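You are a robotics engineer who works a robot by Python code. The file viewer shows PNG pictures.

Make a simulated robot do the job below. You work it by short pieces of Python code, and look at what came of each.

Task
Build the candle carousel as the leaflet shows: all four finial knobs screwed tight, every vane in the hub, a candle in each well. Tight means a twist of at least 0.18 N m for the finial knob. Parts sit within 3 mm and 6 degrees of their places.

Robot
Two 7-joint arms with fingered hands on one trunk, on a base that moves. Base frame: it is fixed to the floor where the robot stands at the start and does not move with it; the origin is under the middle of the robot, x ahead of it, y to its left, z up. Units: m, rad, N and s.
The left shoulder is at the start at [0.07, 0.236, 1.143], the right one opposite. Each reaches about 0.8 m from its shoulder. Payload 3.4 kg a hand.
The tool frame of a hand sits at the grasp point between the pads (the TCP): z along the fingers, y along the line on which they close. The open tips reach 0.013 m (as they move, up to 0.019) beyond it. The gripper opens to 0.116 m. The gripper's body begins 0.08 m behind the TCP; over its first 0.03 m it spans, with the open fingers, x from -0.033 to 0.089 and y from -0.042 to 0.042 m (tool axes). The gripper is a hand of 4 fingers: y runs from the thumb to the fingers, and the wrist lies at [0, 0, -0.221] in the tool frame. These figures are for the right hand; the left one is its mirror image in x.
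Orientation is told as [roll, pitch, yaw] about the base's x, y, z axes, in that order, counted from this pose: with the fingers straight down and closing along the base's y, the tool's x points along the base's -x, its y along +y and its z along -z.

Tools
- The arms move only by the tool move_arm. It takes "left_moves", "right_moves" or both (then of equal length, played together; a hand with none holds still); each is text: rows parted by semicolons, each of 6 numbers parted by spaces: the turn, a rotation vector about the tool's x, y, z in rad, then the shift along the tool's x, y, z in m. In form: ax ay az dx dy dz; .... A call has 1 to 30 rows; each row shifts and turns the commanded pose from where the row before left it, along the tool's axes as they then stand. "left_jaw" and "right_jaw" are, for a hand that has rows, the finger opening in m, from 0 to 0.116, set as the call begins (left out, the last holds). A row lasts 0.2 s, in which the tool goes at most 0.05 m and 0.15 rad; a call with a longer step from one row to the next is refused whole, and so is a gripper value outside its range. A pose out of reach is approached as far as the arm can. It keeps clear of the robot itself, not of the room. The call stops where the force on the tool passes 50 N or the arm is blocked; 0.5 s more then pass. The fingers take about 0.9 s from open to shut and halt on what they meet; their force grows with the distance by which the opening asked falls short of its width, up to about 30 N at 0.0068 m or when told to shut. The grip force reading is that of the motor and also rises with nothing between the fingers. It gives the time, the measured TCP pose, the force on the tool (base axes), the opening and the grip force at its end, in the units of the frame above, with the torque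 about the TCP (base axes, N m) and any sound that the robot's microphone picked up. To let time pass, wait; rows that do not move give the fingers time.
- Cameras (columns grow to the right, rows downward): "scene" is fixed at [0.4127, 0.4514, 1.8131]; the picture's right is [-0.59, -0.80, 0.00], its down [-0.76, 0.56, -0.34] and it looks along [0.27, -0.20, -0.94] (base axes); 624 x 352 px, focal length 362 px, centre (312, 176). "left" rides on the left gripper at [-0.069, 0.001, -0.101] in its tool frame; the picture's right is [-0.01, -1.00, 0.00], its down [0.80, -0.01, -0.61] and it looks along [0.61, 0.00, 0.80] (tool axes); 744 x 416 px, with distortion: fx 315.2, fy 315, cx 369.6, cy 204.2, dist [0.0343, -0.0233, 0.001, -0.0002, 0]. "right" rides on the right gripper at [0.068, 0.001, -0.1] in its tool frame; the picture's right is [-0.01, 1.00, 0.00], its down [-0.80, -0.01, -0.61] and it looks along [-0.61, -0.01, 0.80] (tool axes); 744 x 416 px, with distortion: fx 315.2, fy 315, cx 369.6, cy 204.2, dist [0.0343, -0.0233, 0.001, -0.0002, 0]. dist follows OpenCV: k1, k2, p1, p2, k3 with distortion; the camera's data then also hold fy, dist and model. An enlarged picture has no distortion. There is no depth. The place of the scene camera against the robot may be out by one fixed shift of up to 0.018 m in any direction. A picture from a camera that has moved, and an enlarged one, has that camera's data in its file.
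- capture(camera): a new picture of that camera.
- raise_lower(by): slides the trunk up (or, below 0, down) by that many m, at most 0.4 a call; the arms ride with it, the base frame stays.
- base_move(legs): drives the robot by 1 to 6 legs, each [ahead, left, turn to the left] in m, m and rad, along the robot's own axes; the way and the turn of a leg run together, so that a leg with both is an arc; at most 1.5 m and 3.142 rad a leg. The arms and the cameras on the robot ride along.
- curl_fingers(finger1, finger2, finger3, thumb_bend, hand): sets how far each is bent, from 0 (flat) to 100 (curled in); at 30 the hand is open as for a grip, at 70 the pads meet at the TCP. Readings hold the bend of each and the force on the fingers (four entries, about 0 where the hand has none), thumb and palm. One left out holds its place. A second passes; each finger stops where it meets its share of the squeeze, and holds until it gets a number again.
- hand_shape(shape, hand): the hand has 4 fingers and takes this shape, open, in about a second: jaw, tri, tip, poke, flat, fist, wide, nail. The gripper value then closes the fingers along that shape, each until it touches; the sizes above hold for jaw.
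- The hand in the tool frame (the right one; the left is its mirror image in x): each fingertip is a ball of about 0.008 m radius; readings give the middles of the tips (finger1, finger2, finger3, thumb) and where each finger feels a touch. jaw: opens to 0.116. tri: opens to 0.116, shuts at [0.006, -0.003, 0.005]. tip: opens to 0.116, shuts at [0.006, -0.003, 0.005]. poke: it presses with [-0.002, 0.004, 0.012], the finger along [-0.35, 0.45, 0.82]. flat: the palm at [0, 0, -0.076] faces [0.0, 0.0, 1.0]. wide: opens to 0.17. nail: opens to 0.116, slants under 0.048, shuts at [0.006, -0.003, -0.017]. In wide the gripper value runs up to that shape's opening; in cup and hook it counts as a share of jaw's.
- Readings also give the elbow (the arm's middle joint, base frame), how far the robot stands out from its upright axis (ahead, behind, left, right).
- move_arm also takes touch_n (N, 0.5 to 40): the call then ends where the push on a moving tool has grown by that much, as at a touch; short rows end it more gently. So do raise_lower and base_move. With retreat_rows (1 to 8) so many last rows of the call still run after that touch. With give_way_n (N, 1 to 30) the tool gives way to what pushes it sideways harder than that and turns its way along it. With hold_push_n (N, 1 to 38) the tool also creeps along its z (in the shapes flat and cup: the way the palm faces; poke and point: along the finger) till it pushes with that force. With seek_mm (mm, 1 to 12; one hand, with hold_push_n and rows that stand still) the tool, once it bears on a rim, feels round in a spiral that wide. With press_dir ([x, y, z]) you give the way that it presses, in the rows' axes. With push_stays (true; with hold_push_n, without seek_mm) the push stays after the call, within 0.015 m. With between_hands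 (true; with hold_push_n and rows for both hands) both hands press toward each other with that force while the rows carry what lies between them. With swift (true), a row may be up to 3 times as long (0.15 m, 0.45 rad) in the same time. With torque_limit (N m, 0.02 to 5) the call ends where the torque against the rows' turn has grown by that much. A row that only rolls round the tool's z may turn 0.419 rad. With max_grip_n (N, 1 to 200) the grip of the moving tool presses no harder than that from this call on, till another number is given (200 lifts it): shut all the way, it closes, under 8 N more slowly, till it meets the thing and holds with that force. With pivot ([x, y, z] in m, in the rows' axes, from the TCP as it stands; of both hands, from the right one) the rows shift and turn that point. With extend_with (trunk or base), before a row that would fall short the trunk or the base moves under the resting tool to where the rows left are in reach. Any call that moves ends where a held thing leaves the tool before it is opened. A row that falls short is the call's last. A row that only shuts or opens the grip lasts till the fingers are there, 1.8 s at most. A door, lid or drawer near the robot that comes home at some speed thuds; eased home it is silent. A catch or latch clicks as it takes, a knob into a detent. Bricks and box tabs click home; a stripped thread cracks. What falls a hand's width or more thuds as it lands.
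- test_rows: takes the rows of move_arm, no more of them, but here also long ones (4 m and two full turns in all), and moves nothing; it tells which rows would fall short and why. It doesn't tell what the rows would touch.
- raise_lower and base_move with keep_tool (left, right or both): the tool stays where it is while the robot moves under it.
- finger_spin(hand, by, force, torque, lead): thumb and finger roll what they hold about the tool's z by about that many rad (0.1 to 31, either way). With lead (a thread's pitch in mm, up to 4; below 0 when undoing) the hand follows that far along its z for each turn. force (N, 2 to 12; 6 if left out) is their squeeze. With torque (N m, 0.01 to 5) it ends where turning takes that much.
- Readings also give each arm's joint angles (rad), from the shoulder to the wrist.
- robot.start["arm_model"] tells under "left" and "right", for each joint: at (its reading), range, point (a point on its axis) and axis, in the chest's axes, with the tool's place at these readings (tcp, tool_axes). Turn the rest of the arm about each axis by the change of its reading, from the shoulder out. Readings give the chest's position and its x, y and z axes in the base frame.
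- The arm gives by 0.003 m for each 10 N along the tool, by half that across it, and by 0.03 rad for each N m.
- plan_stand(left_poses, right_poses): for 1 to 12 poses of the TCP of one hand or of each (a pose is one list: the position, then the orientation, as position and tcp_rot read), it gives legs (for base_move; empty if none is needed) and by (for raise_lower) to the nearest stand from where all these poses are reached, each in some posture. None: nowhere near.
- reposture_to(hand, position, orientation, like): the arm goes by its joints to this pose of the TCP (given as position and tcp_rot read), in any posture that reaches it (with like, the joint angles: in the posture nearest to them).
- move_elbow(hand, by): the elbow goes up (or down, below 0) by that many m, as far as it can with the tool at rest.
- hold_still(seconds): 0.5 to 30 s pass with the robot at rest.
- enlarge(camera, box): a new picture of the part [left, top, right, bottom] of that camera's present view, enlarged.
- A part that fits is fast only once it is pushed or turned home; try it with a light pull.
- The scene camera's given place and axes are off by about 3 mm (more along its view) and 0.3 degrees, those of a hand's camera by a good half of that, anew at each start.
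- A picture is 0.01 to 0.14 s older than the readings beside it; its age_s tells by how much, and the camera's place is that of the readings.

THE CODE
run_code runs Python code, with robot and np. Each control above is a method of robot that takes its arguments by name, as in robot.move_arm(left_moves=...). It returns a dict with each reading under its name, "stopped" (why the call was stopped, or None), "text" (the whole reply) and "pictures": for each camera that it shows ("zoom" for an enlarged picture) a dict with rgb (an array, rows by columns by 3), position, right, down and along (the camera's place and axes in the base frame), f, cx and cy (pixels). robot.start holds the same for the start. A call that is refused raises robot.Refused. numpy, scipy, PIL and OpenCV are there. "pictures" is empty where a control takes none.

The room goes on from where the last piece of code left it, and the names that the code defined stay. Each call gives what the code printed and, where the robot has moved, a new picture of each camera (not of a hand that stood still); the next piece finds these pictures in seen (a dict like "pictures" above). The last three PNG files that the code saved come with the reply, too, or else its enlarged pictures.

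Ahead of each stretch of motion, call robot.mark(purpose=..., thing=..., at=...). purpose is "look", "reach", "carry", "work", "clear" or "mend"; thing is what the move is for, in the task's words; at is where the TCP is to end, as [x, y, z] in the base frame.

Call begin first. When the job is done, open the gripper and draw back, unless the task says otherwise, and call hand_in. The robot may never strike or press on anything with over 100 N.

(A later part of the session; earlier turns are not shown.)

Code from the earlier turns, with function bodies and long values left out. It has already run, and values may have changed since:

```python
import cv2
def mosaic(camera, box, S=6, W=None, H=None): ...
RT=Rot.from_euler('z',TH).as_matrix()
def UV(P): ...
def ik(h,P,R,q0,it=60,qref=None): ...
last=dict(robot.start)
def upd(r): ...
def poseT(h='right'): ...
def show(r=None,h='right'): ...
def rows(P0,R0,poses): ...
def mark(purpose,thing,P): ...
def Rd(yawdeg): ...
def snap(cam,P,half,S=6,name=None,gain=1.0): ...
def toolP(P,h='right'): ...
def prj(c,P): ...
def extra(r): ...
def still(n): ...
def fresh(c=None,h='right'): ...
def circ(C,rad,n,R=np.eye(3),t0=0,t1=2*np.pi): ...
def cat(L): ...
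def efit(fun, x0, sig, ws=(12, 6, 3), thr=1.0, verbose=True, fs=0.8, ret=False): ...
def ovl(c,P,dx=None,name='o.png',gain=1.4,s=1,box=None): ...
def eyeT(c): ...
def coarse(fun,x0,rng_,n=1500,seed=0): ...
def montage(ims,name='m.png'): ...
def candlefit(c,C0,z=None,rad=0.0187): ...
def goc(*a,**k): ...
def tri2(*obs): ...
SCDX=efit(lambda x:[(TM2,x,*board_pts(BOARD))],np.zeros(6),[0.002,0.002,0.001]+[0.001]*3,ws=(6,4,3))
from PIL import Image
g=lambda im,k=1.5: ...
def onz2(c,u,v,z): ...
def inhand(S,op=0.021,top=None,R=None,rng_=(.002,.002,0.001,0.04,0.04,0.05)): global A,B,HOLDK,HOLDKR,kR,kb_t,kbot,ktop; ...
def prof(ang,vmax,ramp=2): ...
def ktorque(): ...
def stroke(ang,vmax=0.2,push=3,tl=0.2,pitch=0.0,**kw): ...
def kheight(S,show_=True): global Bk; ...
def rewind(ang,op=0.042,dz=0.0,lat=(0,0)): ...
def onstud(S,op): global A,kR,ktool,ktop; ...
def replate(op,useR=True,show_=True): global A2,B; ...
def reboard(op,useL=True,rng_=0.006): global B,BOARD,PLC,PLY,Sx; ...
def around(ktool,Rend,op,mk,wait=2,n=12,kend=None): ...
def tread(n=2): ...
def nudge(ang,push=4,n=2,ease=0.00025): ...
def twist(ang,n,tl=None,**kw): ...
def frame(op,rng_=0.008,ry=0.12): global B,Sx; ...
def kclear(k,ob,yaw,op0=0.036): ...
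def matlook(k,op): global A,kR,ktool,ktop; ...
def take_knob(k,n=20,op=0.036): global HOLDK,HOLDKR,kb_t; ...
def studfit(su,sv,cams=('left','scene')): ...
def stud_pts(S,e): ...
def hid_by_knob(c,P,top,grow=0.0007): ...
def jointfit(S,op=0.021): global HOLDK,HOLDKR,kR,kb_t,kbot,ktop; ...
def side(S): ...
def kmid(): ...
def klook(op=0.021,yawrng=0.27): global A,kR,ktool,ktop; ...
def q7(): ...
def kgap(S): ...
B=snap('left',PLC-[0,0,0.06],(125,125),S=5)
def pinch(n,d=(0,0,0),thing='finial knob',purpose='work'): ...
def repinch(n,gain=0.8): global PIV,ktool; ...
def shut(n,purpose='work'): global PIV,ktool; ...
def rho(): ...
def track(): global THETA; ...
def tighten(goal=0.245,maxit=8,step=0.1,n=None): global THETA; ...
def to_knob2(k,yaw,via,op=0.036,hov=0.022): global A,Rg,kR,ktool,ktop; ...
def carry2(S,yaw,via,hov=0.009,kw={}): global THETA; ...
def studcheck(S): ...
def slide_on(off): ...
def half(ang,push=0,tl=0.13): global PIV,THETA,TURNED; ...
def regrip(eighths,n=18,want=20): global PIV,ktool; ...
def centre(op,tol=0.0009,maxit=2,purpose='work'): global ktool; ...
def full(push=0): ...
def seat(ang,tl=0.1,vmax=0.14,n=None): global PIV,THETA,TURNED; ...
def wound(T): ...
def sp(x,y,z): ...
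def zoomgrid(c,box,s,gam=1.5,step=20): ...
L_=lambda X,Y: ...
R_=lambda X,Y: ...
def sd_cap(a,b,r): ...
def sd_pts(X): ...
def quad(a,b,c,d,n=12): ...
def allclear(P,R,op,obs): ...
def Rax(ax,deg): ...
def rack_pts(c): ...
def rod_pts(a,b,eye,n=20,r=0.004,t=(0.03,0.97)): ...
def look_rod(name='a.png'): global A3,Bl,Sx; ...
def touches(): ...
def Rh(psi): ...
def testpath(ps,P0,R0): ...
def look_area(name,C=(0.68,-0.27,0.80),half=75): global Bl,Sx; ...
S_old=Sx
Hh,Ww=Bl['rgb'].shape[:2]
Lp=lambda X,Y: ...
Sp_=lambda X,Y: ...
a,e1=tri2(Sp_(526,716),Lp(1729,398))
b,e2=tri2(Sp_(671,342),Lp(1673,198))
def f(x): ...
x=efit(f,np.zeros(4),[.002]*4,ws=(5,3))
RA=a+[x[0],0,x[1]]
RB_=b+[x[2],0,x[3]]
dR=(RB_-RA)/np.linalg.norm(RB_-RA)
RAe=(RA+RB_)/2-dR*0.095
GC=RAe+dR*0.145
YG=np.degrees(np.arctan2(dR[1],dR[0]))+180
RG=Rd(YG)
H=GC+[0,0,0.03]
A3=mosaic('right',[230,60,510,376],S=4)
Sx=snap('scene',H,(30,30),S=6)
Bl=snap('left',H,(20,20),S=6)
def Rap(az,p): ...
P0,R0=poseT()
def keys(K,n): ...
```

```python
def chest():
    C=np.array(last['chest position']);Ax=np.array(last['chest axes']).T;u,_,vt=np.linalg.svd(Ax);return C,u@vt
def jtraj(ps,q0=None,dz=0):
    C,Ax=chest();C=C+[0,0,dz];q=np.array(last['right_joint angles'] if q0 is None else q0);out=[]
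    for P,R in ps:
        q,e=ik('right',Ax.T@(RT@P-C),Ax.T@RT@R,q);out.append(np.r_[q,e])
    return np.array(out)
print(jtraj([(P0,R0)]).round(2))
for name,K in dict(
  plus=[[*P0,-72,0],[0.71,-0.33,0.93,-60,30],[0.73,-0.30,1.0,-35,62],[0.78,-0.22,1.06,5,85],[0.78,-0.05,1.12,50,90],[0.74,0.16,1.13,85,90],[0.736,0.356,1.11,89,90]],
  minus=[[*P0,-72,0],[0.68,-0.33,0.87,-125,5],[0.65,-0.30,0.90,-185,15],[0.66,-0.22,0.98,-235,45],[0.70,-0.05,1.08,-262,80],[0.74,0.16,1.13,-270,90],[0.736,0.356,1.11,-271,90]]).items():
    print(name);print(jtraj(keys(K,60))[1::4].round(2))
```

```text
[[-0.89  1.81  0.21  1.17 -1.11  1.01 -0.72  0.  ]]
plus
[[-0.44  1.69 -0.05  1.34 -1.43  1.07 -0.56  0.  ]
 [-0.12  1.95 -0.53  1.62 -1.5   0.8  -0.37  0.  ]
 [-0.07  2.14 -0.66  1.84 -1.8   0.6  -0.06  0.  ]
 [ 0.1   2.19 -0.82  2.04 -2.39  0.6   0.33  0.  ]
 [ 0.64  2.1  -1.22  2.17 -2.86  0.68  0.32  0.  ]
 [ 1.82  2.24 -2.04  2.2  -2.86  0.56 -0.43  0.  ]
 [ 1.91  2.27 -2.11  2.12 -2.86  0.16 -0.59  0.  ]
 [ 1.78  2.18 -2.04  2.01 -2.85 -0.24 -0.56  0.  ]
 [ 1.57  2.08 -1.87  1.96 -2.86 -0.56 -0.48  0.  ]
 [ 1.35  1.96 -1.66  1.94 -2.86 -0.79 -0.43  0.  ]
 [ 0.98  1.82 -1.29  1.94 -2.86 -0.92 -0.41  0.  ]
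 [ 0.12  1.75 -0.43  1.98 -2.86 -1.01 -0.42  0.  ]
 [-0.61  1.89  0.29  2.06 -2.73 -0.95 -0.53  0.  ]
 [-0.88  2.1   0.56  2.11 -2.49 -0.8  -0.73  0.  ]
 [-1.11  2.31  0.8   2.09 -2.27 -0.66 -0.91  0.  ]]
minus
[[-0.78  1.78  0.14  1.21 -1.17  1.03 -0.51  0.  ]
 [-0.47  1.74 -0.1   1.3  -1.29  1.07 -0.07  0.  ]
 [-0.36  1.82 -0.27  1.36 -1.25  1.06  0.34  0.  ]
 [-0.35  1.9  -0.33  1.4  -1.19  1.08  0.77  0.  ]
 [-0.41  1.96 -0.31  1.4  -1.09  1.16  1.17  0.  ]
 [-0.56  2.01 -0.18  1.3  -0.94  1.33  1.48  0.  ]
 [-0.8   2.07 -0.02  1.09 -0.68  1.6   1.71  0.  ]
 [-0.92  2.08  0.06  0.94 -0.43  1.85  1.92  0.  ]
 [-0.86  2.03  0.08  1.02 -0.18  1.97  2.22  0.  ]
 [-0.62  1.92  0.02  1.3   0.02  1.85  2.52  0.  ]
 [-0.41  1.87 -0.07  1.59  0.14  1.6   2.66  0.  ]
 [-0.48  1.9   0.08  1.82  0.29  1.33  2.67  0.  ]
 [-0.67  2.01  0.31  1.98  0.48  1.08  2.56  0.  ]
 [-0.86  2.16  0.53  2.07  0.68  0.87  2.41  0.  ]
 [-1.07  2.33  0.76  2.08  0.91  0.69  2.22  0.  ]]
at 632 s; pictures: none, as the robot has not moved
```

```python
def fitrod(z,c=None,t=(0.02,0.97)):
    global A3
    A3=mosaic('right',[310,0,430,376],S=4);A3['kind']='right';fresh(A3)
    a=np.r_[RAe[:2],z];b=a+dR*0.19;b[2]=z;n=np.cross([0,0,1],dR)
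    P,T=rod_pts(a,b,eyeT(A3),40,0.0039,t=t)
    f=lambda x:[(A3,None,*rod_pts(a+n*x[0],b+n*x[1],eyeT(A3),40,0.0039+x[2],t=t))]
    x=coarse(f,np.zeros(3),(.004,.004,0),n=600);x=efit(f,x,[.002,.002,.0005],ws=(6,4,3));a=a+n*x[0];b=b+n*x[1]
    print('r',0.0039+x[2],'tool a',toolP(a),'b',toolP(b))
    ovl(A3,np.vstack([f(x)[0][2],a,b,circ(b,0.0025,16,Rap(np.degrees(np.arctan2(dR[1],dR[0])),90))[0]]),None,'a.png');return a,b
a,b=fitrod(0.8085);print(a,b,poseT()[0])
```

```text
efit n 80 inl 77 med 0.38
r 0.003955398990013079 tool a [-0.1429 -0.0009  0.034 ] b [ 0.0471 -0.0002  0.0342]
[ 0.6625 -0.1956  0.8085] [ 0.7203 -0.3766  0.8085] [ 0.7056 -0.3319  0.8426]
at 632 s; pictures: a.png
```

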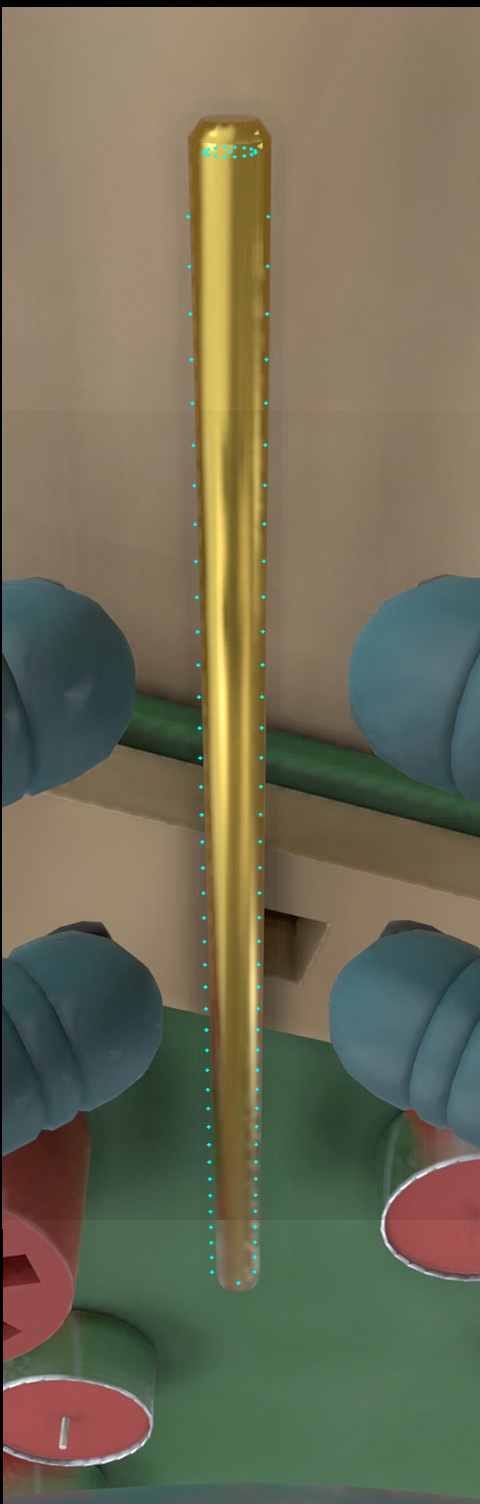

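```python
P0,R0=poseT();tgt=P0+R0@np.array([0.002,-0.0016,0.0275]);mark('mend','spindle',tgt)
r=upd(robot.hand_shape(shape='tip',hand='right'));show()
fresh();P0,R0=poseT()
ps=[(P0,R0)]*2+[(P0+R0@np.array([0.002*min(1,k/.015),-0.0016*min(1,k/.015),k]),R0) for k in np.cumsum(prof(0.0275,0.005,2))]
r=upd(robot.move_arm(right_moves=rows(P0,R0,ps),right_jaw=0.016,touch_n=3.0));show();extra(r);print(last['right_fingertips'])
def view3(C,name):
    global A3,Sx,Bl
    A3=mosaic('right',[290,0,450,376],S=4);A3['kind']='right';fresh(A3)
    Sx=snap('scene',C,(25,25),S=6);Sx['dx']=SCDX.copy()
    Bl=snap('left',C,(14,14),S=6);Bl['dx']=B['dx'].copy()
    montage([g(A3['rgb']),np.vstack([cv2.resize(g(Sx['rgb']),(750,750),interpolation=cv2.INTER_CUBIC),cv2.resize(g(Bl['rgb'],1.7)[::-1,::-1],(750,750),interpolation=cv2.INTER_CUBIC)])],name)
view3(poseT()[0],'rod12.png');print(poseT()[0])
```

```text
right uvz [ 0.7048 -0.3334  0.8398] rpy [ -0.   -0.1 107.8] w 0.113 gf 0.0 F [-0.1  0.1  0.8] M [-0.03, 0.02, -0.01] ff [0.0, 0.1, 0.1, 0.0, 0.0, 0.0] q [-0.89  1.8   0.21  1.17 -1.11  1.01 -0.73] zc 1.1917 t 632.7 stop None
right uvz [ 0.7055 -0.3338  0.8148] rpy [ -0.   -0.1 107.8] w 0.0164 gf 0.1 F [-0.5  0.  -0.1] M [0.0, -0.01, 0.02] ff [0.1, 0.0, 0.0, 0.0, 0.1, 0.1] q [-1.09  1.88  0.24  1.1  -0.93  0.91 -0.8 ] zc 1.1936 t 636.8 stop None
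[[0.019, 0.0145, 0.0042], [-0.0183, 0.0155, 0.0059], [-0.0191, -0.0158, 0.005], [0.0192, -0.0161, 0.0037]]
[ 0.7076 -0.3329  0.8156]
at 637 s; pictures: scene, right, rod12.png
```

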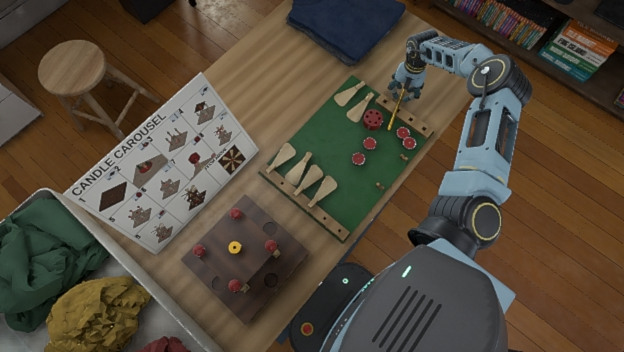

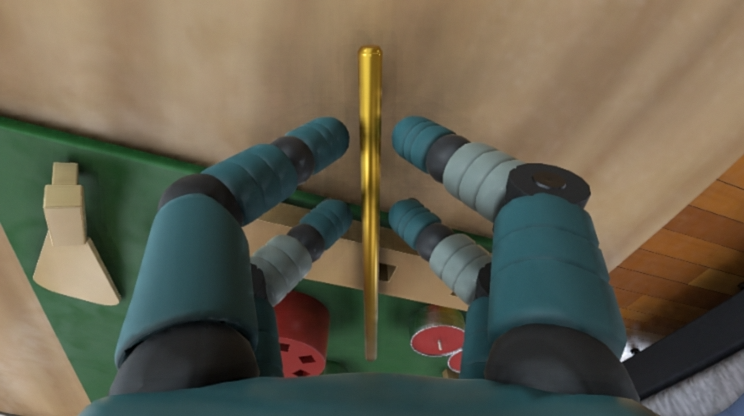

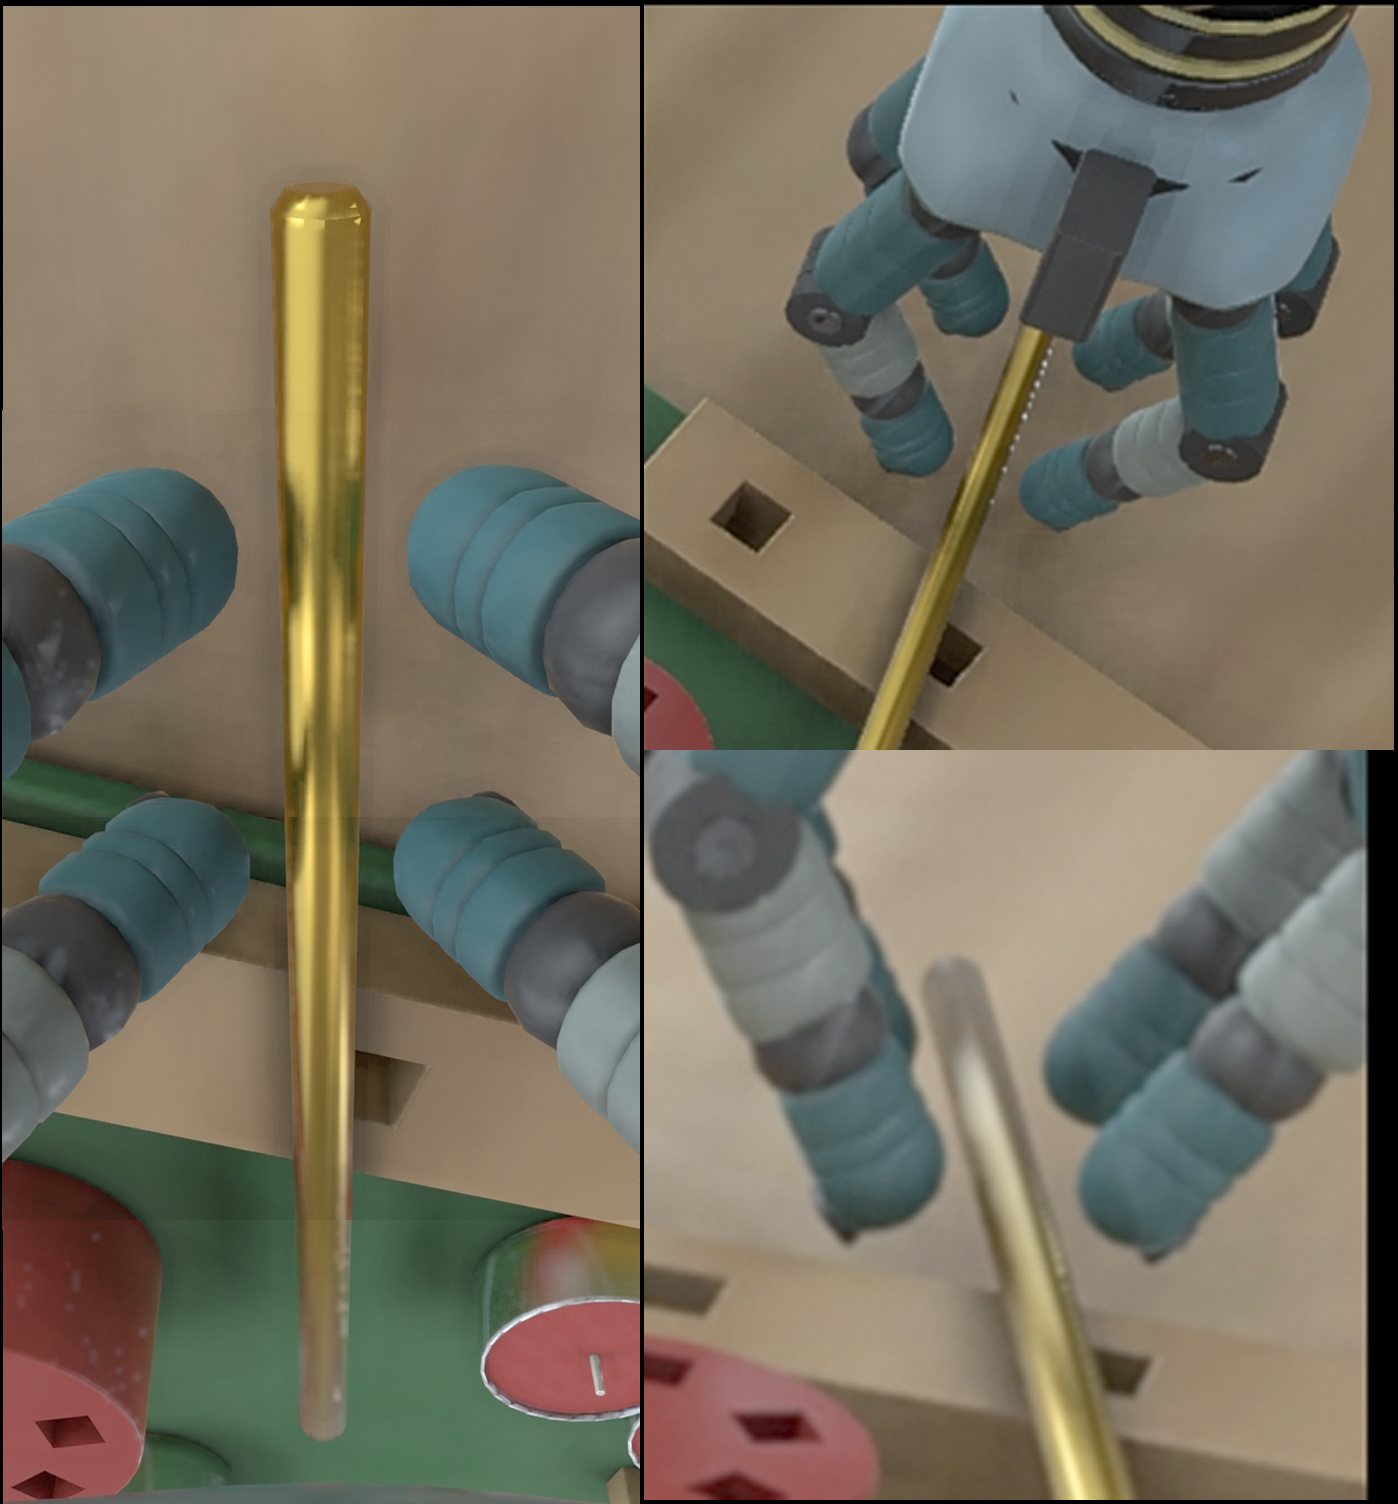

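```python
def sph_sil(C,rad,eye,dirv,spread=70,n=12):
    e=eye-C;L=np.linalg.norm(e);e/=L;a=dirv-(dirv@e)*e;a/=np.linalg.norm(a);b=np.cross(e,a);t=np.radians(np.linspace(-spread,spread,n))[:,None];k=rad/L
    return C+rad*(k*e+np.sqrt(1-k*k)*(np.cos(t)*a+np.sin(t)*b)),-np.sin(t)*a+np.cos(t)*b
def end_sil(Cend,d,eye,n=7):
    # outline of a chamfered rod end (d points out of the rod)
    e=eye-Cend;e/=np.linalg.norm(e);a=d-(d@e)*e;a/=np.linalg.norm(a);b=np.cross(e,a)
    u=np.cross(d,[0.3,0.5,0.8]);u/=np.linalg.norm(u);v=np.cross(d,u);th=np.linspace(0,2*np.pi,90,endpoint=False)[:,None];ring=np.cos(th)*u+np.sin(th)*v
    X=np.vstack([Cend+0.0025*ring,Cend-0.0015*d+0.00395*ring]);P=[];T=[]
    for t in np.radians(np.linspace(-40,40,n)):
        w=np.cos(t)*a+np.sin(t)*b;P.append(X[(X@w).argmax()]);T.append(-np.sin(t)*a+np.cos(t)*b)
    return np.array(P),np.array(T)
Bl=snap('left',poseT()[0]+[-0.01,0.03,0],(22,24),S=6);Bl['dx']=B['dx'].copy()
Sx=snap('scene',poseT()[0]+[-0.01,0.04,0],(40,40),S=6);Sx['dx']=SCDX.copy()
P0,R0=poseT()
def model(x):
    xa,xb,ya,yb,za,zb,yt,zt,y0,rt=x[:10]
    a=P0+R0@[xa,ya,za];b=P0+R0@[xb,yb,zb];d=(b-a)/np.linalg.norm(b-a);o=[]
    for c,dx,tips,t,ends in((A3,None,[(1,1),(1,-1),(-1,1),(-1,-1)],(0.02,0.97),'ab'),(Bl,np.r_[x[10:13],0,0,0],[(1,1),(-1,1),(-1,-1)],(0.05,0.95),'ab'),(Sx,np.r_[x[13:16],0,0,0],[(1,1),(1,-1),(-1,1),(-1,-1)],(0.03,0.82),'a')):
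        e=eyeT(c);L=[rod_pts(a,b,e,24,0.00395,t=t)]
        if 'a' in ends:L.append(end_sil(a,-d,e))
        if 'b' in ends:L.append(end_sil(b,d,e))
        for sx,sy in tips: L.append(sph_sil(P0+R0@[sx*0.019+x[16],y0+sy*yt,zt],rt,e,R0@np.array([0,-sy*0.85,0.5]),55))
        o.append((c,dx,*cat(L)))
    return o
x0=np.array([-0.142,0.048,0.001,0.001,0.006,0.006,0.016,0.0046,0.0011,0.008,0,0,0,0,0,0,0.0003])
x=coarse(model,x0,[0]*10+[.003,0,.003,.003,.003,0,0],n=1200)
x,sd=efit(model,x,[.003,.003,.002,.002,.003,.003,.001,.001,.001,.0005,.002,.002,.002,.002,.002,.002,.001],ws=(7,5,4,3,3),ret=True)
print(dict(zip('xa xb ya yb za zb yt zt y0 rt'.split(),(x[:10]*1000).round(2))),x[10:]*1000,'\nsd',(sd*1000).round(2));print('L',x[1]-x[0],'rod below ball centres',(x[4]+(x[5]-x[4])*0.75-x[7])*1000)
o=model(x);montage([ovl(A3,o[0][2],None,None),np.vstack([cv2.resize(ovl(Bl,o[1][2],o[1][1],None,gain=1.7,s=3)[::-1,::-1],(792,864)),cv2.resize(ovl(Sx,o[2][2],o[2][1],None,s=2),(792,792))])],'a.png')
```

```text
efit n 304 inl 231 med 0.51
{'xa': np.float64(-140.53), 'xb': np.float64(47.41), 'ya': np.float64(0.0), 'yb': np.float64(0.85), 'za': np.float64(6.45), 'zb': np.float64(7.83), 'yt': np.float64(15.63), 'zt': np.float64(5.44), 'y0': np.float64(0.75), 'rt': np.float64(7.91)} [ 0.0721  0.3832 -5.3616 -0.1474  2.3824  0.2501 -0.0634] 
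sd [0.6  0.13 0.07 0.06 0.31 0.59 0.2  0.44 0.04 0.18 0.28 1.83 0.87 0.35 1.14 1.62 0.23]
L 0.18793756937332368 rod below ball centres 2.049119964623959
at 637 s; pictures: a.png
```

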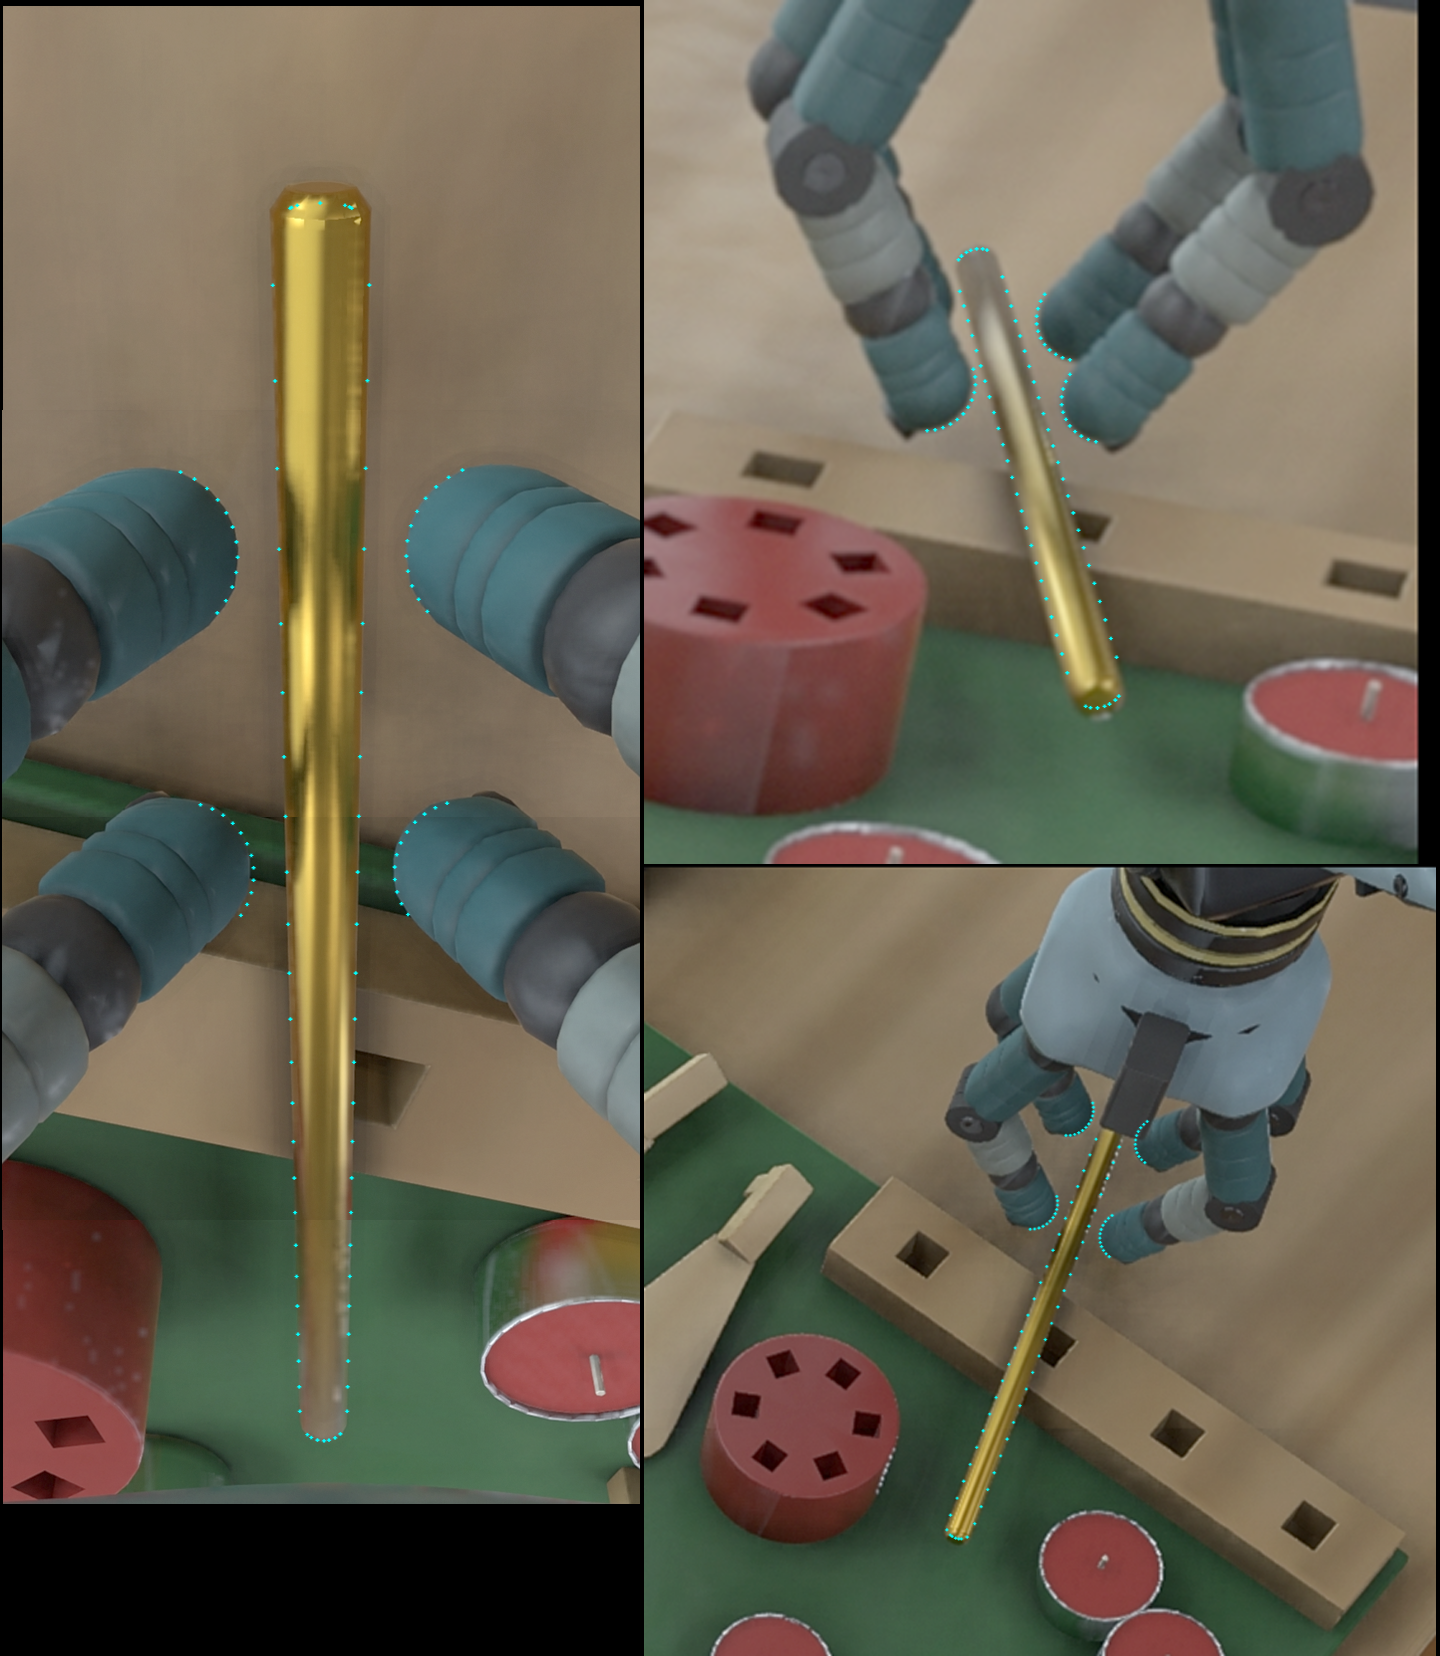

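```python
x1=x.copy();x1[1]=0.0492;x1[0]=-0.1425;x1[5]=0.0072;x1[4]=0.0072
for ws in((3,3),(2.5,2,2)):
    x2,sd=efit(model,x1,[.003,.003,.002,.002,.003,.003,.001,.001,.001,.0005,.002,.002,.002,.002,.002,.002,.001],ws=ws,ret=True)
    print(dict(zip('xa xb ya yb za zb yt zt y0 rt'.split(),(x2[:10]*1000).round(2).tolist())),x2[10:]*1000,'\nsd',(sd*1000).round(2));print('L',x2[1]-x2[0],'rod below ball centres',(x2[4]+(x2[5]-x2[4])*0.75-x2[7])*1000)
o=model(x2);montage([ovl(A3,o[0][2],None,None),np.vstack([cv2.resize(ovl(Bl,o[1][2],o[1][1],None,gain=1.7,s=3)[::-1,::-1],(792,864)),cv2.resize(ovl(Sx,o[2][2],o[2][1],None,s=2),(792,792))])],'b.png')
```

```text
efit n 302 inl 233 med 0.43
{'xa': -142.31, 'xb': 48.74, 'ya': -0.02, 'yb': 0.85, 'za': 7.3, 'zb': 8.97, 'yt': 15.69, 'zt': 6.09, 'y0': 0.73, 'rt': 7.93} [ 0.0991  0.6448 -6.0825 -0.2981  3.0063  0.3008 -0.3731] 
sd [0.64 0.11 0.07 0.05 0.32 0.53 0.19 0.37 0.04 0.16 0.27 1.84 0.83 0.35 1.15 1.64 0.2 ]
L 0.19104317576070712 rod below ball centres 2.4584391938430388
efit n 307 inl 250 med 0.38
{'xa': -142.58, 'xb': 48.7, 'ya': -0.03, 'yb': 0.86, 'za': 7.43, 'zb': 9.09, 'yt': 15.73, 'zt': 6.2, 'y0': 0.72, 'rt': 7.96} [ 0.0549  0.8282 -6.182  -0.2986  2.9306  0.0839 -0.422 ] 
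sd [0.48 0.1  0.07 0.05 0.25 0.51 0.19 0.35 0.04 0.16 0.26 1.8  0.82 0.33 1.1  1.57 0.2 ]
L 0.19128432220654085 rod below ball centres 2.4802676106374064
at 637 s; pictures: b.png
```

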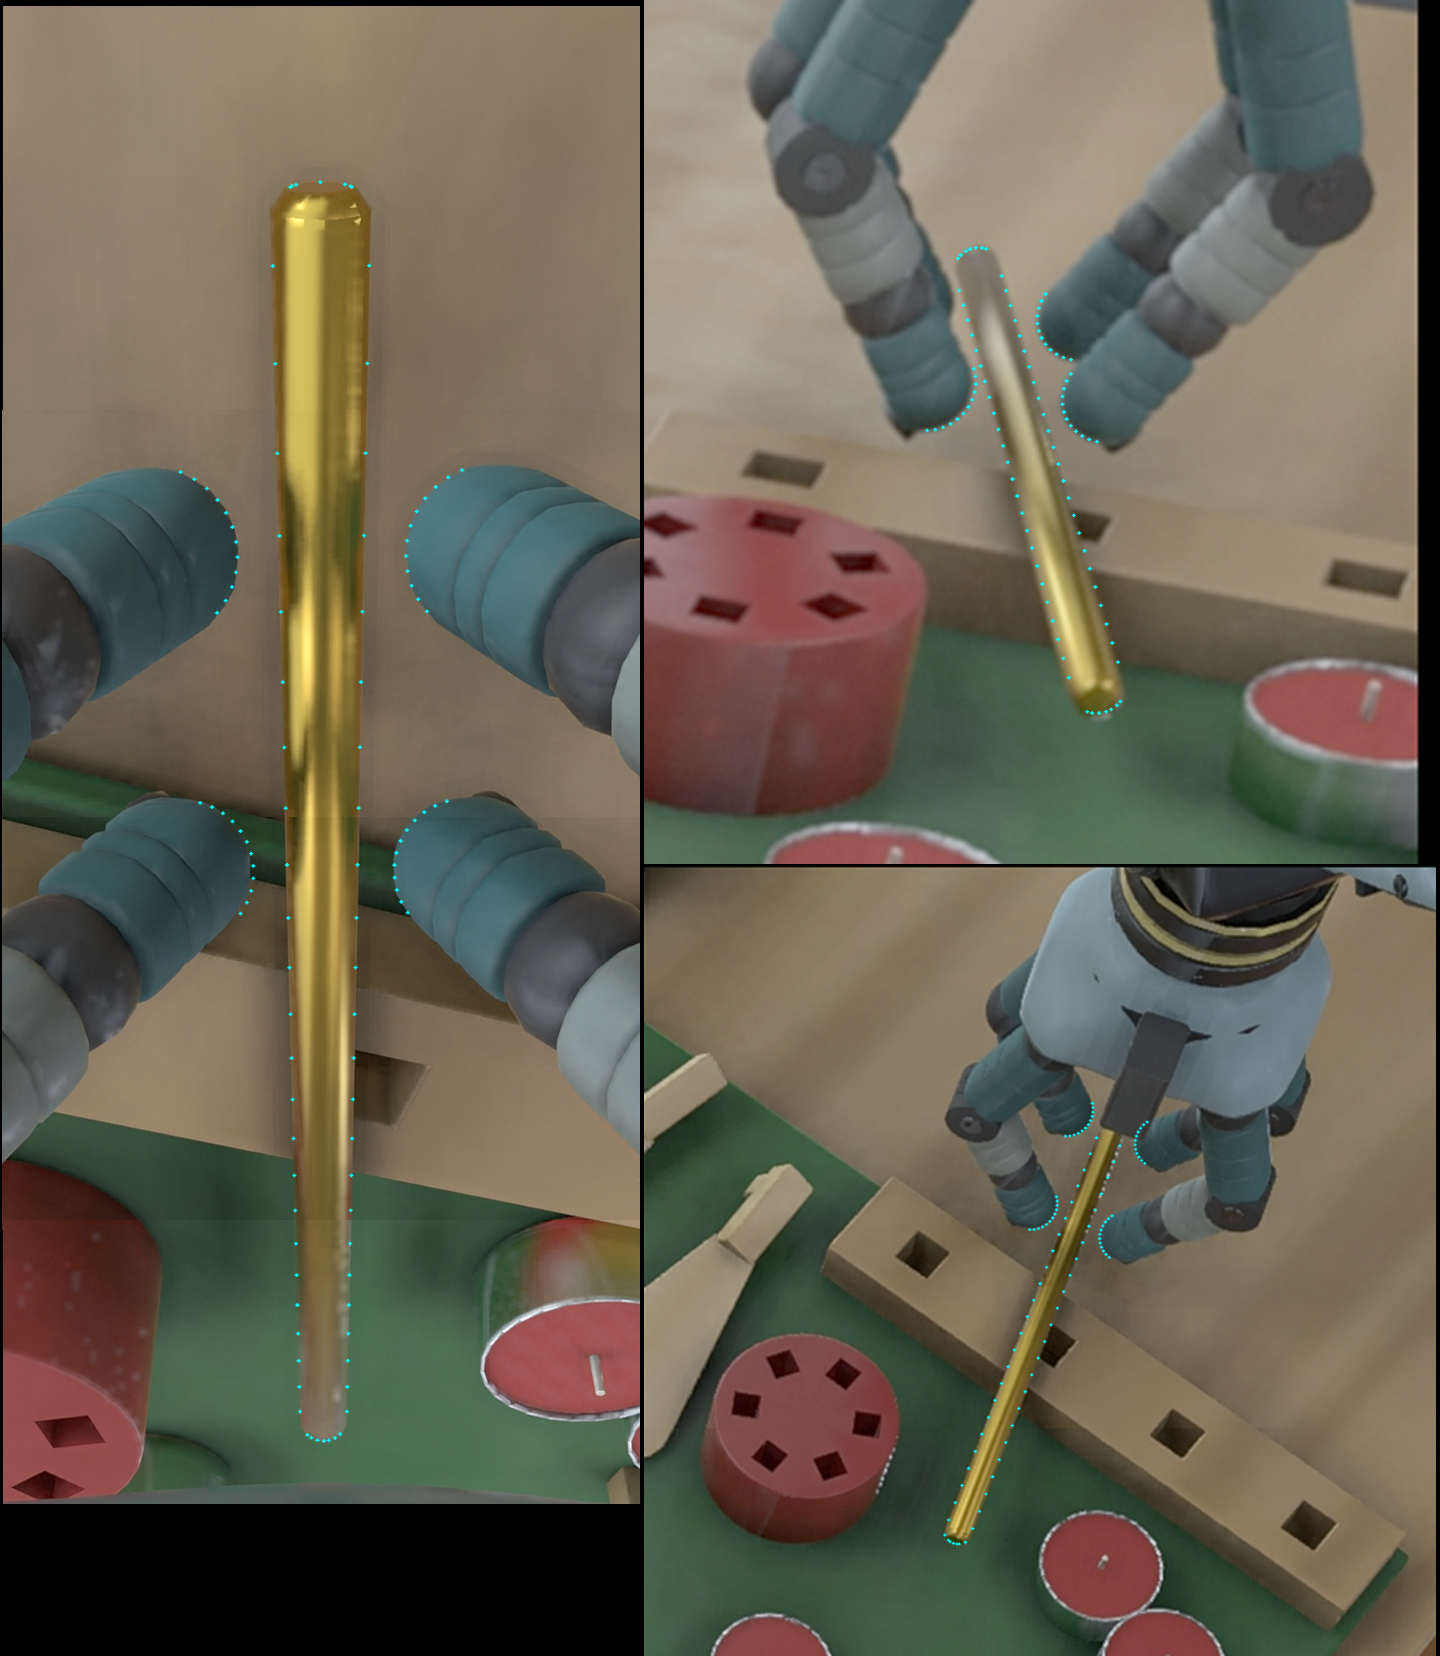

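```python
mark('mend','spindle',P0+[0,0,-0.0026])
r=upd(robot.move_arm(right_moves='0 0 0 0 0 0.0013; 0 0 0 0 0 0.0013; 0 0 0 0 0 0'));show()
def refit(xi,ws=(4,3,2,2),name=None,srch=True):
    global A3,Bl,Sx,P0,R0
    A3=mosaic('right',[290,0,450,376],S=4);A3['kind']='right';fresh(A3);P0,R0=poseT()
    Bl=snap('left',P0+[-0.01,0.03,0],(22,24),S=6);Sx=snap('scene',P0+[-0.01,0.04,0],(40,40),S=6)
    if srch: xi=coarse(model,xi,[0]*10+[.003,0,.003,.003,.003,0,0],n=1200)
    x,sd=efit(model,xi,[.003,.003,.002,.002,.003,.003,.001,.001,.001,.0005,.002,.002,.002,.002,.002,.002,.001],ws=ws,ret=True)
    print(dict(zip('xa xb ya yb za zb yt zt y0 rt'.split(),(x[:10]*1000).round(2).tolist())),x[10:]*1000);zz=lambda s:(x[4]+(x[5]-x[4])*(s-x[0])/(x[1]-x[0])-x[7])*1000
    print('L',x[1]-x[0],'rod below ball centres: pair1',zz(.019),'pair2',zz(-.019))
    if name:
        o=model(x);montage([ovl(A3,o[0][2],None,None),np.vstack([cv2.resize(ovl(Bl,o[1][2],o[1][1],None,gain=1.7,s=3)[::-1,::-1],(792,864)),cv2.resize(ovl(Sx,o[2][2],o[2][1],None,s=2),(792,792))])],name)
    return x
xi=x2.copy();xi[4:6]-=0.0026
x3=refit(xi,name='rod13.png')
```

```text
right uvz [ 0.7072 -0.335   0.8118] rpy [ -0.   -0.1 107.8] w 0.0164 gf 0.0 F [0.2 0.6 0.3] M [0.02, -0.01, -0.01] ff [0.1, 0.0, 0.0, 0.0, 0.1, 0.0] q [-1.12  1.89  0.25  1.09 -0.92  0.9  -0.81] zc 1.1935 t 637.5 stop None
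efit n 300 inl 243 med 0.42
{'xa': -142.28, 'xb': 47.77, 'ya': 0.61, 'yb': 1.51, 'za': 4.79, 'zb': 7.64, 'yt': 15.85, 'zt': 6.73, 'y0': 0.59, 'rt': 7.92} [-0.3838  0.6248 -8.2891 -1.2378  5.3461  0.6487 -0.5812]
L 0.19005288528659525 rod below ball centres: pair1 0.4798961577661305 pair2 -0.09021795677888275
at 638 s; pictures: scene, rod13.png
```

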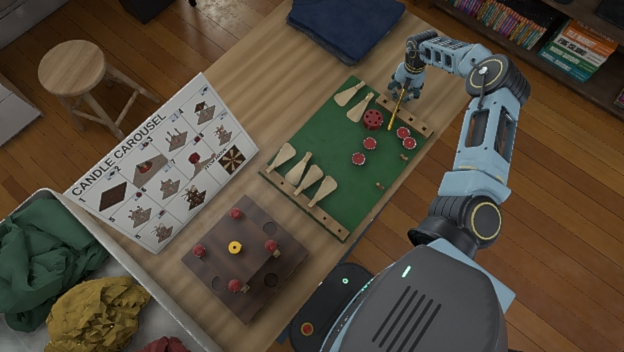

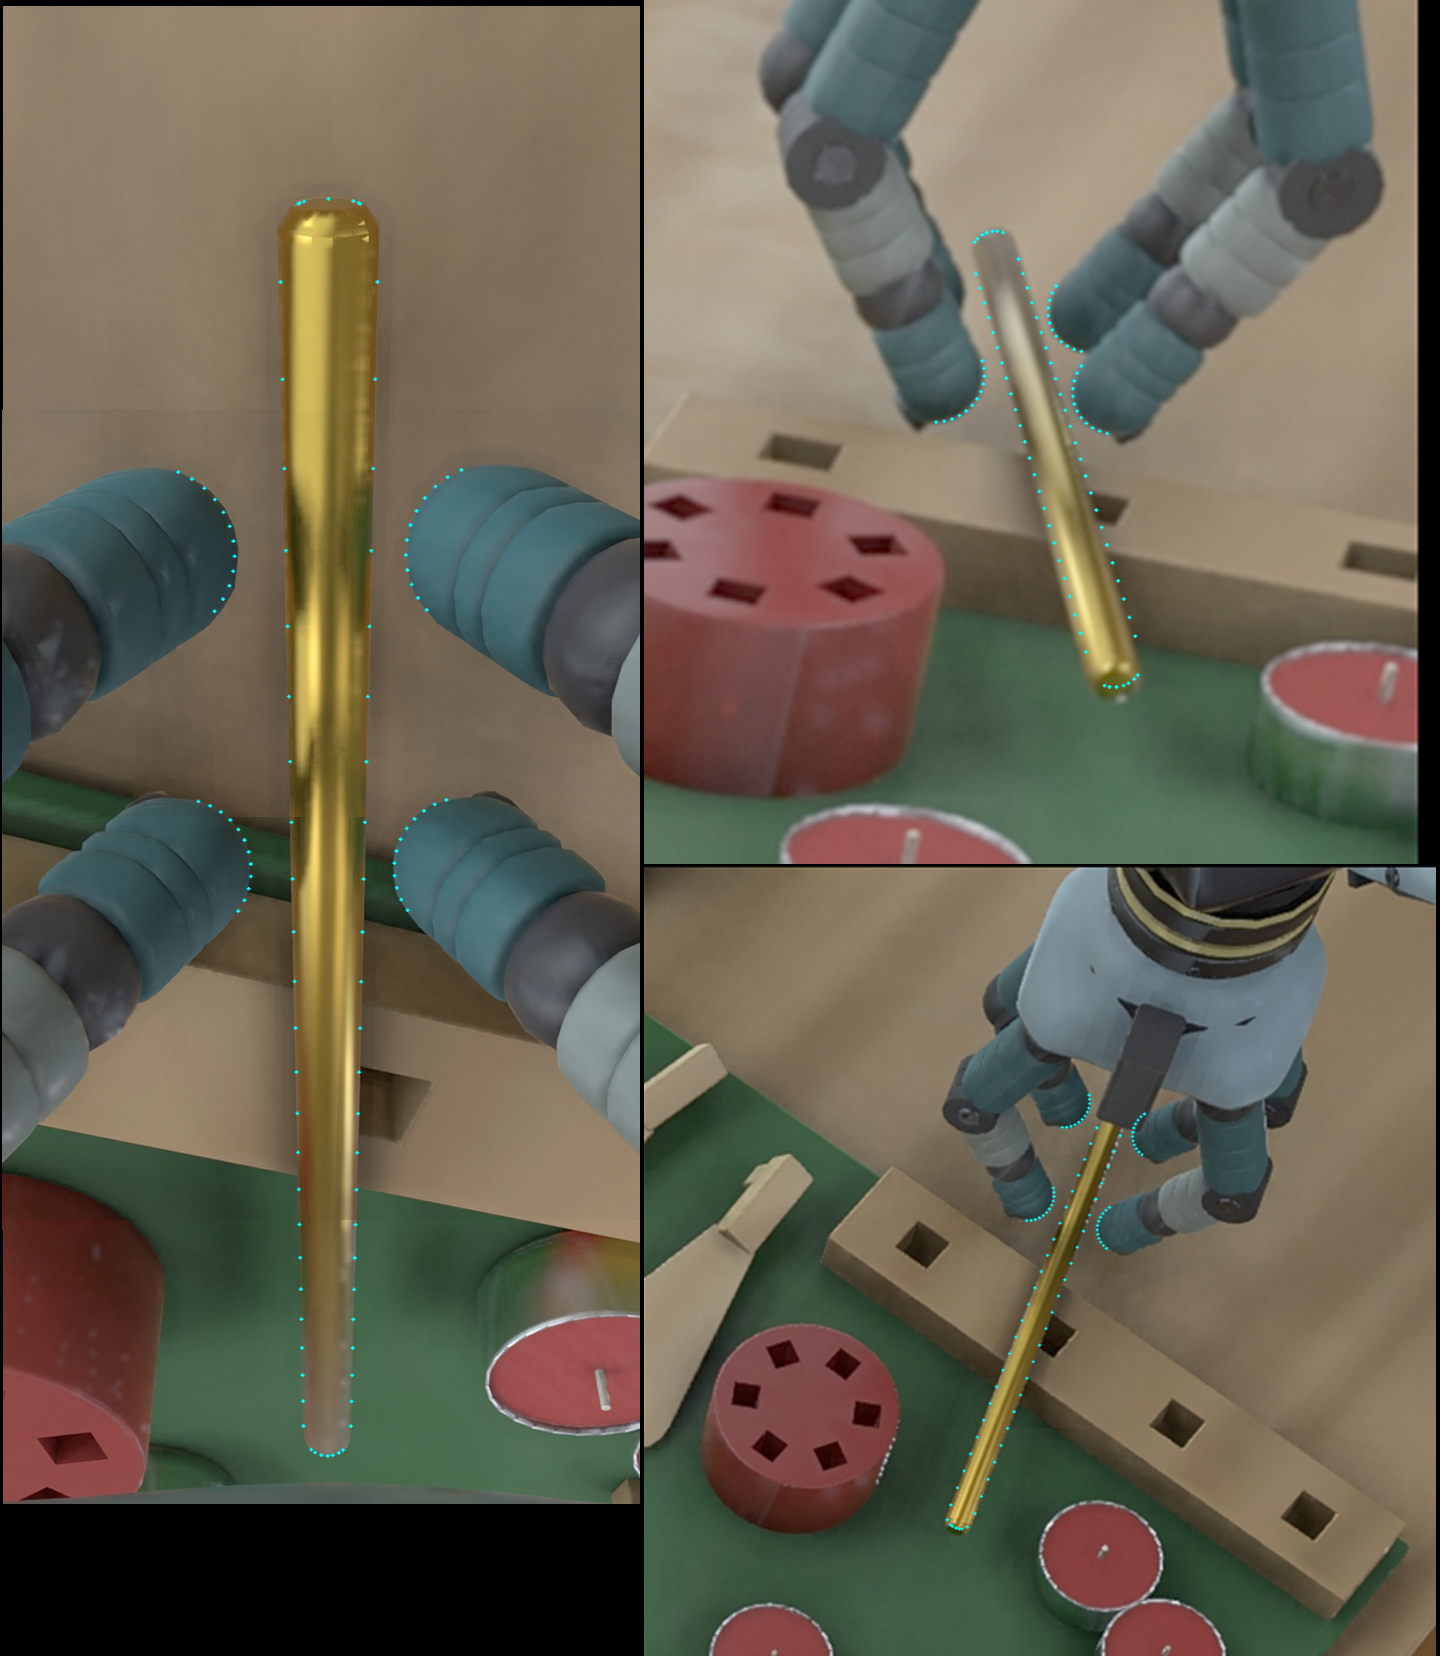

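```python
def tch(r):
    for l in r['text'].split('\n'):
        if l.startswith('right_touch'):
            s=l.split(':',1)[1].replace(' -,',' None,').replace('[-,','[None,').replace(' -]',' None]');return eval(s)
    return [None]*4
def offs(r):
    T=tch(r);F=np.array(last['right_fingertips'])
    if any(t is None for t in T): print('touch',T);return
    T=np.array(T);o=(T[:,2]-F[:,2])*1000;print('contact below centre mm: pair1 %.2f pair2 %.2f'%((o[0]+o[3])/2,(o[1]+o[2])/2),'| touch z',T[:,2],'| y mid',((F[0,1]+F[3,1])/2).round(4),((F[1,1]+F[2,1])/2).round(4))
mark('mend','spindle',poseT()[0]+[0,0,-0.0004])
r=upd(robot.move_arm(right_moves='0 0 0 0 0.0005 0.0004; '+still(3),right_jaw=0.0,max_grip_n=6))
show();extra(r);print(last['right_fingertips']);offs(r)
```

```text
right uvz [ 0.7067 -0.3354  0.8106] rpy [ -0.   -0.1 107.8] w 0.0071 gf 5.8 F [-0.2 -0.6 -0.1] M [-0.02, 0.03, -0.01] ff [4.6, 5.0, 5.2, 0.0, 4.5, 0.0] q [-1.13  1.89  0.25  1.09 -0.91  0.9  -0.81] zc 1.1935 t 639.1 stop None
  >> right_mean force: [-0.08, -0.03, -0.38]
  >> right_touch: [[0.018, 0.0022, 0.004], [-0.0191, 0.0034, 0.0041], [-0.0176, -0.0048, 0.0036], [0.0195, -0.0049, 0.0036]]
[[0.0194, 0.0088, 0.0036], [-0.0192, 0.0096, 0.0031], [-0.0194, -0.0098, 0.0042], [0.0192, -0.0114, 0.0045]]
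contact below centre mm: pair1 -0.25 pair2 0.20 | touch z [0.004  0.0041 0.0036 0.0036] | y mid -0.0013 -0.0001
at 639 s; pictures: scene, right
```

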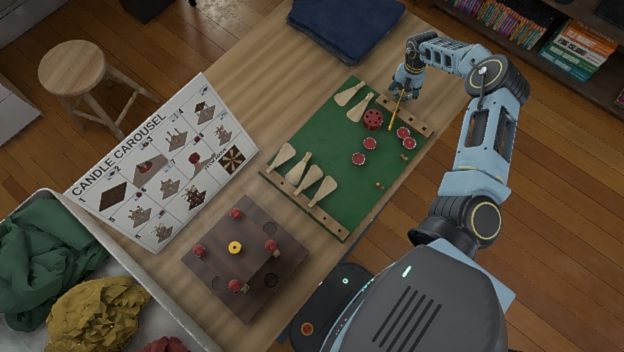

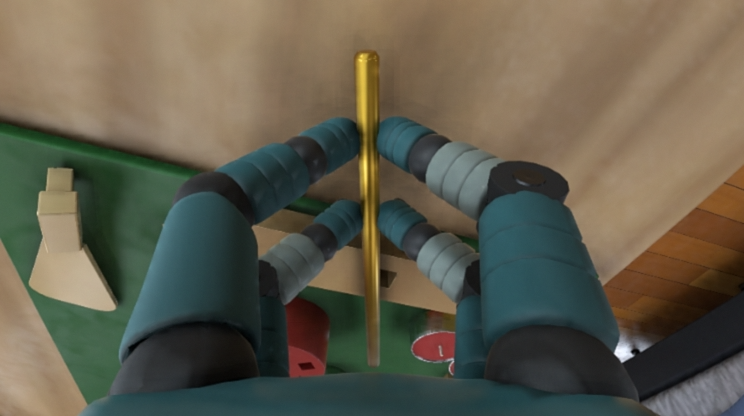

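```python
RX=np.array([0.0478,0.0020,-0.0015,0.0048,0.0066]);RLEN=0.190   # xb, ya, yb, za, zb in the tool frame
def rodm(x,c,P0,R0,t=(0.02,0.97)):
    b=P0+R0@[x[0],x[2],x[4]];a=P0+R0@[x[0]-RLEN,x[1],x[3]];d=(b-a)/np.linalg.norm(b-a);e=eyeT(c)
    P,T=rod_pts(a,b,e,60,0.00395,t=t);xt=(P-P0)@R0[:,0];m=(abs(xt-0.019)>0.012)&(abs(xt+0.019)>0.014)
    return cat([(P[m],T[m]),end_sil(a,-d,e,9),end_sil(b,d,e,9)])
def rodin(name=None,srch=True):
    global RX,A3
    A3=mosaic('right',[320,0,420,400],S=4);A3['kind']='right';fresh(A3);P0,R0=poseT()
    f=lambda x:[(A3,None,*rodm(x,A3,P0,R0))];x=RX.copy()
    if srch: x=coarse(f,x,(0,.005,.003,0,0),n=600)
    x=efit(f,x,[.001,.003,.003,.002,.0007],ws=(6,4,3),verbose=False);RX=x
    uv=prj(A3,np.array([P0+R0@[x[0]-RLEN,x[1],x[3]],P0+R0@[x[0],x[2],x[4]]]));print('rod in hand mm',(x*1000).round(2),'px',uv.round(1).tolist())
    im=ovl(A3,f(x)[0][2],None,None)
    if name: Image.fromarray(im).save(name)
    return im
i1=rodin()
mark('mend','spindle',poseT()[0])
r=upd(robot.move_arm(right_moves=still(8),max_grip_n=13));show();offs(r)
i2=rodin();montage([i1,i2],'rod14.png')
```

```text
rod in hand mm [47.81  1.8  -0.23  3.1   6.47] px [[213.8, 1446.2], [186.5, 207.7]]
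right uvz [ 0.7066 -0.3355  0.8104] rpy [  0.    0.  107.8] w 0.007 gf 13.2 F [-0.7  0.6 -0.5] M [0.0, 0.0, 0.01] ff [10.5, 11.2, 11.2, 0.1, 10.8, 0.0] q [-1.13  1.89  0.25  1.09 -0.91  0.9  -0.81] zc 1.1935 t 640.8 stop None
contact below centre mm: pair1 -0.35 pair2 -0.60 | touch z [0.0031 0.0031 0.003  0.0033] | y mid -0.0003 0.0001
rod in hand mm [47.66  1.16  0.09  3.29  5.93] px [[210.0, 1445.5], [190.7, 211.3]]
at 641 s; pictures: scene, rod14.png
```

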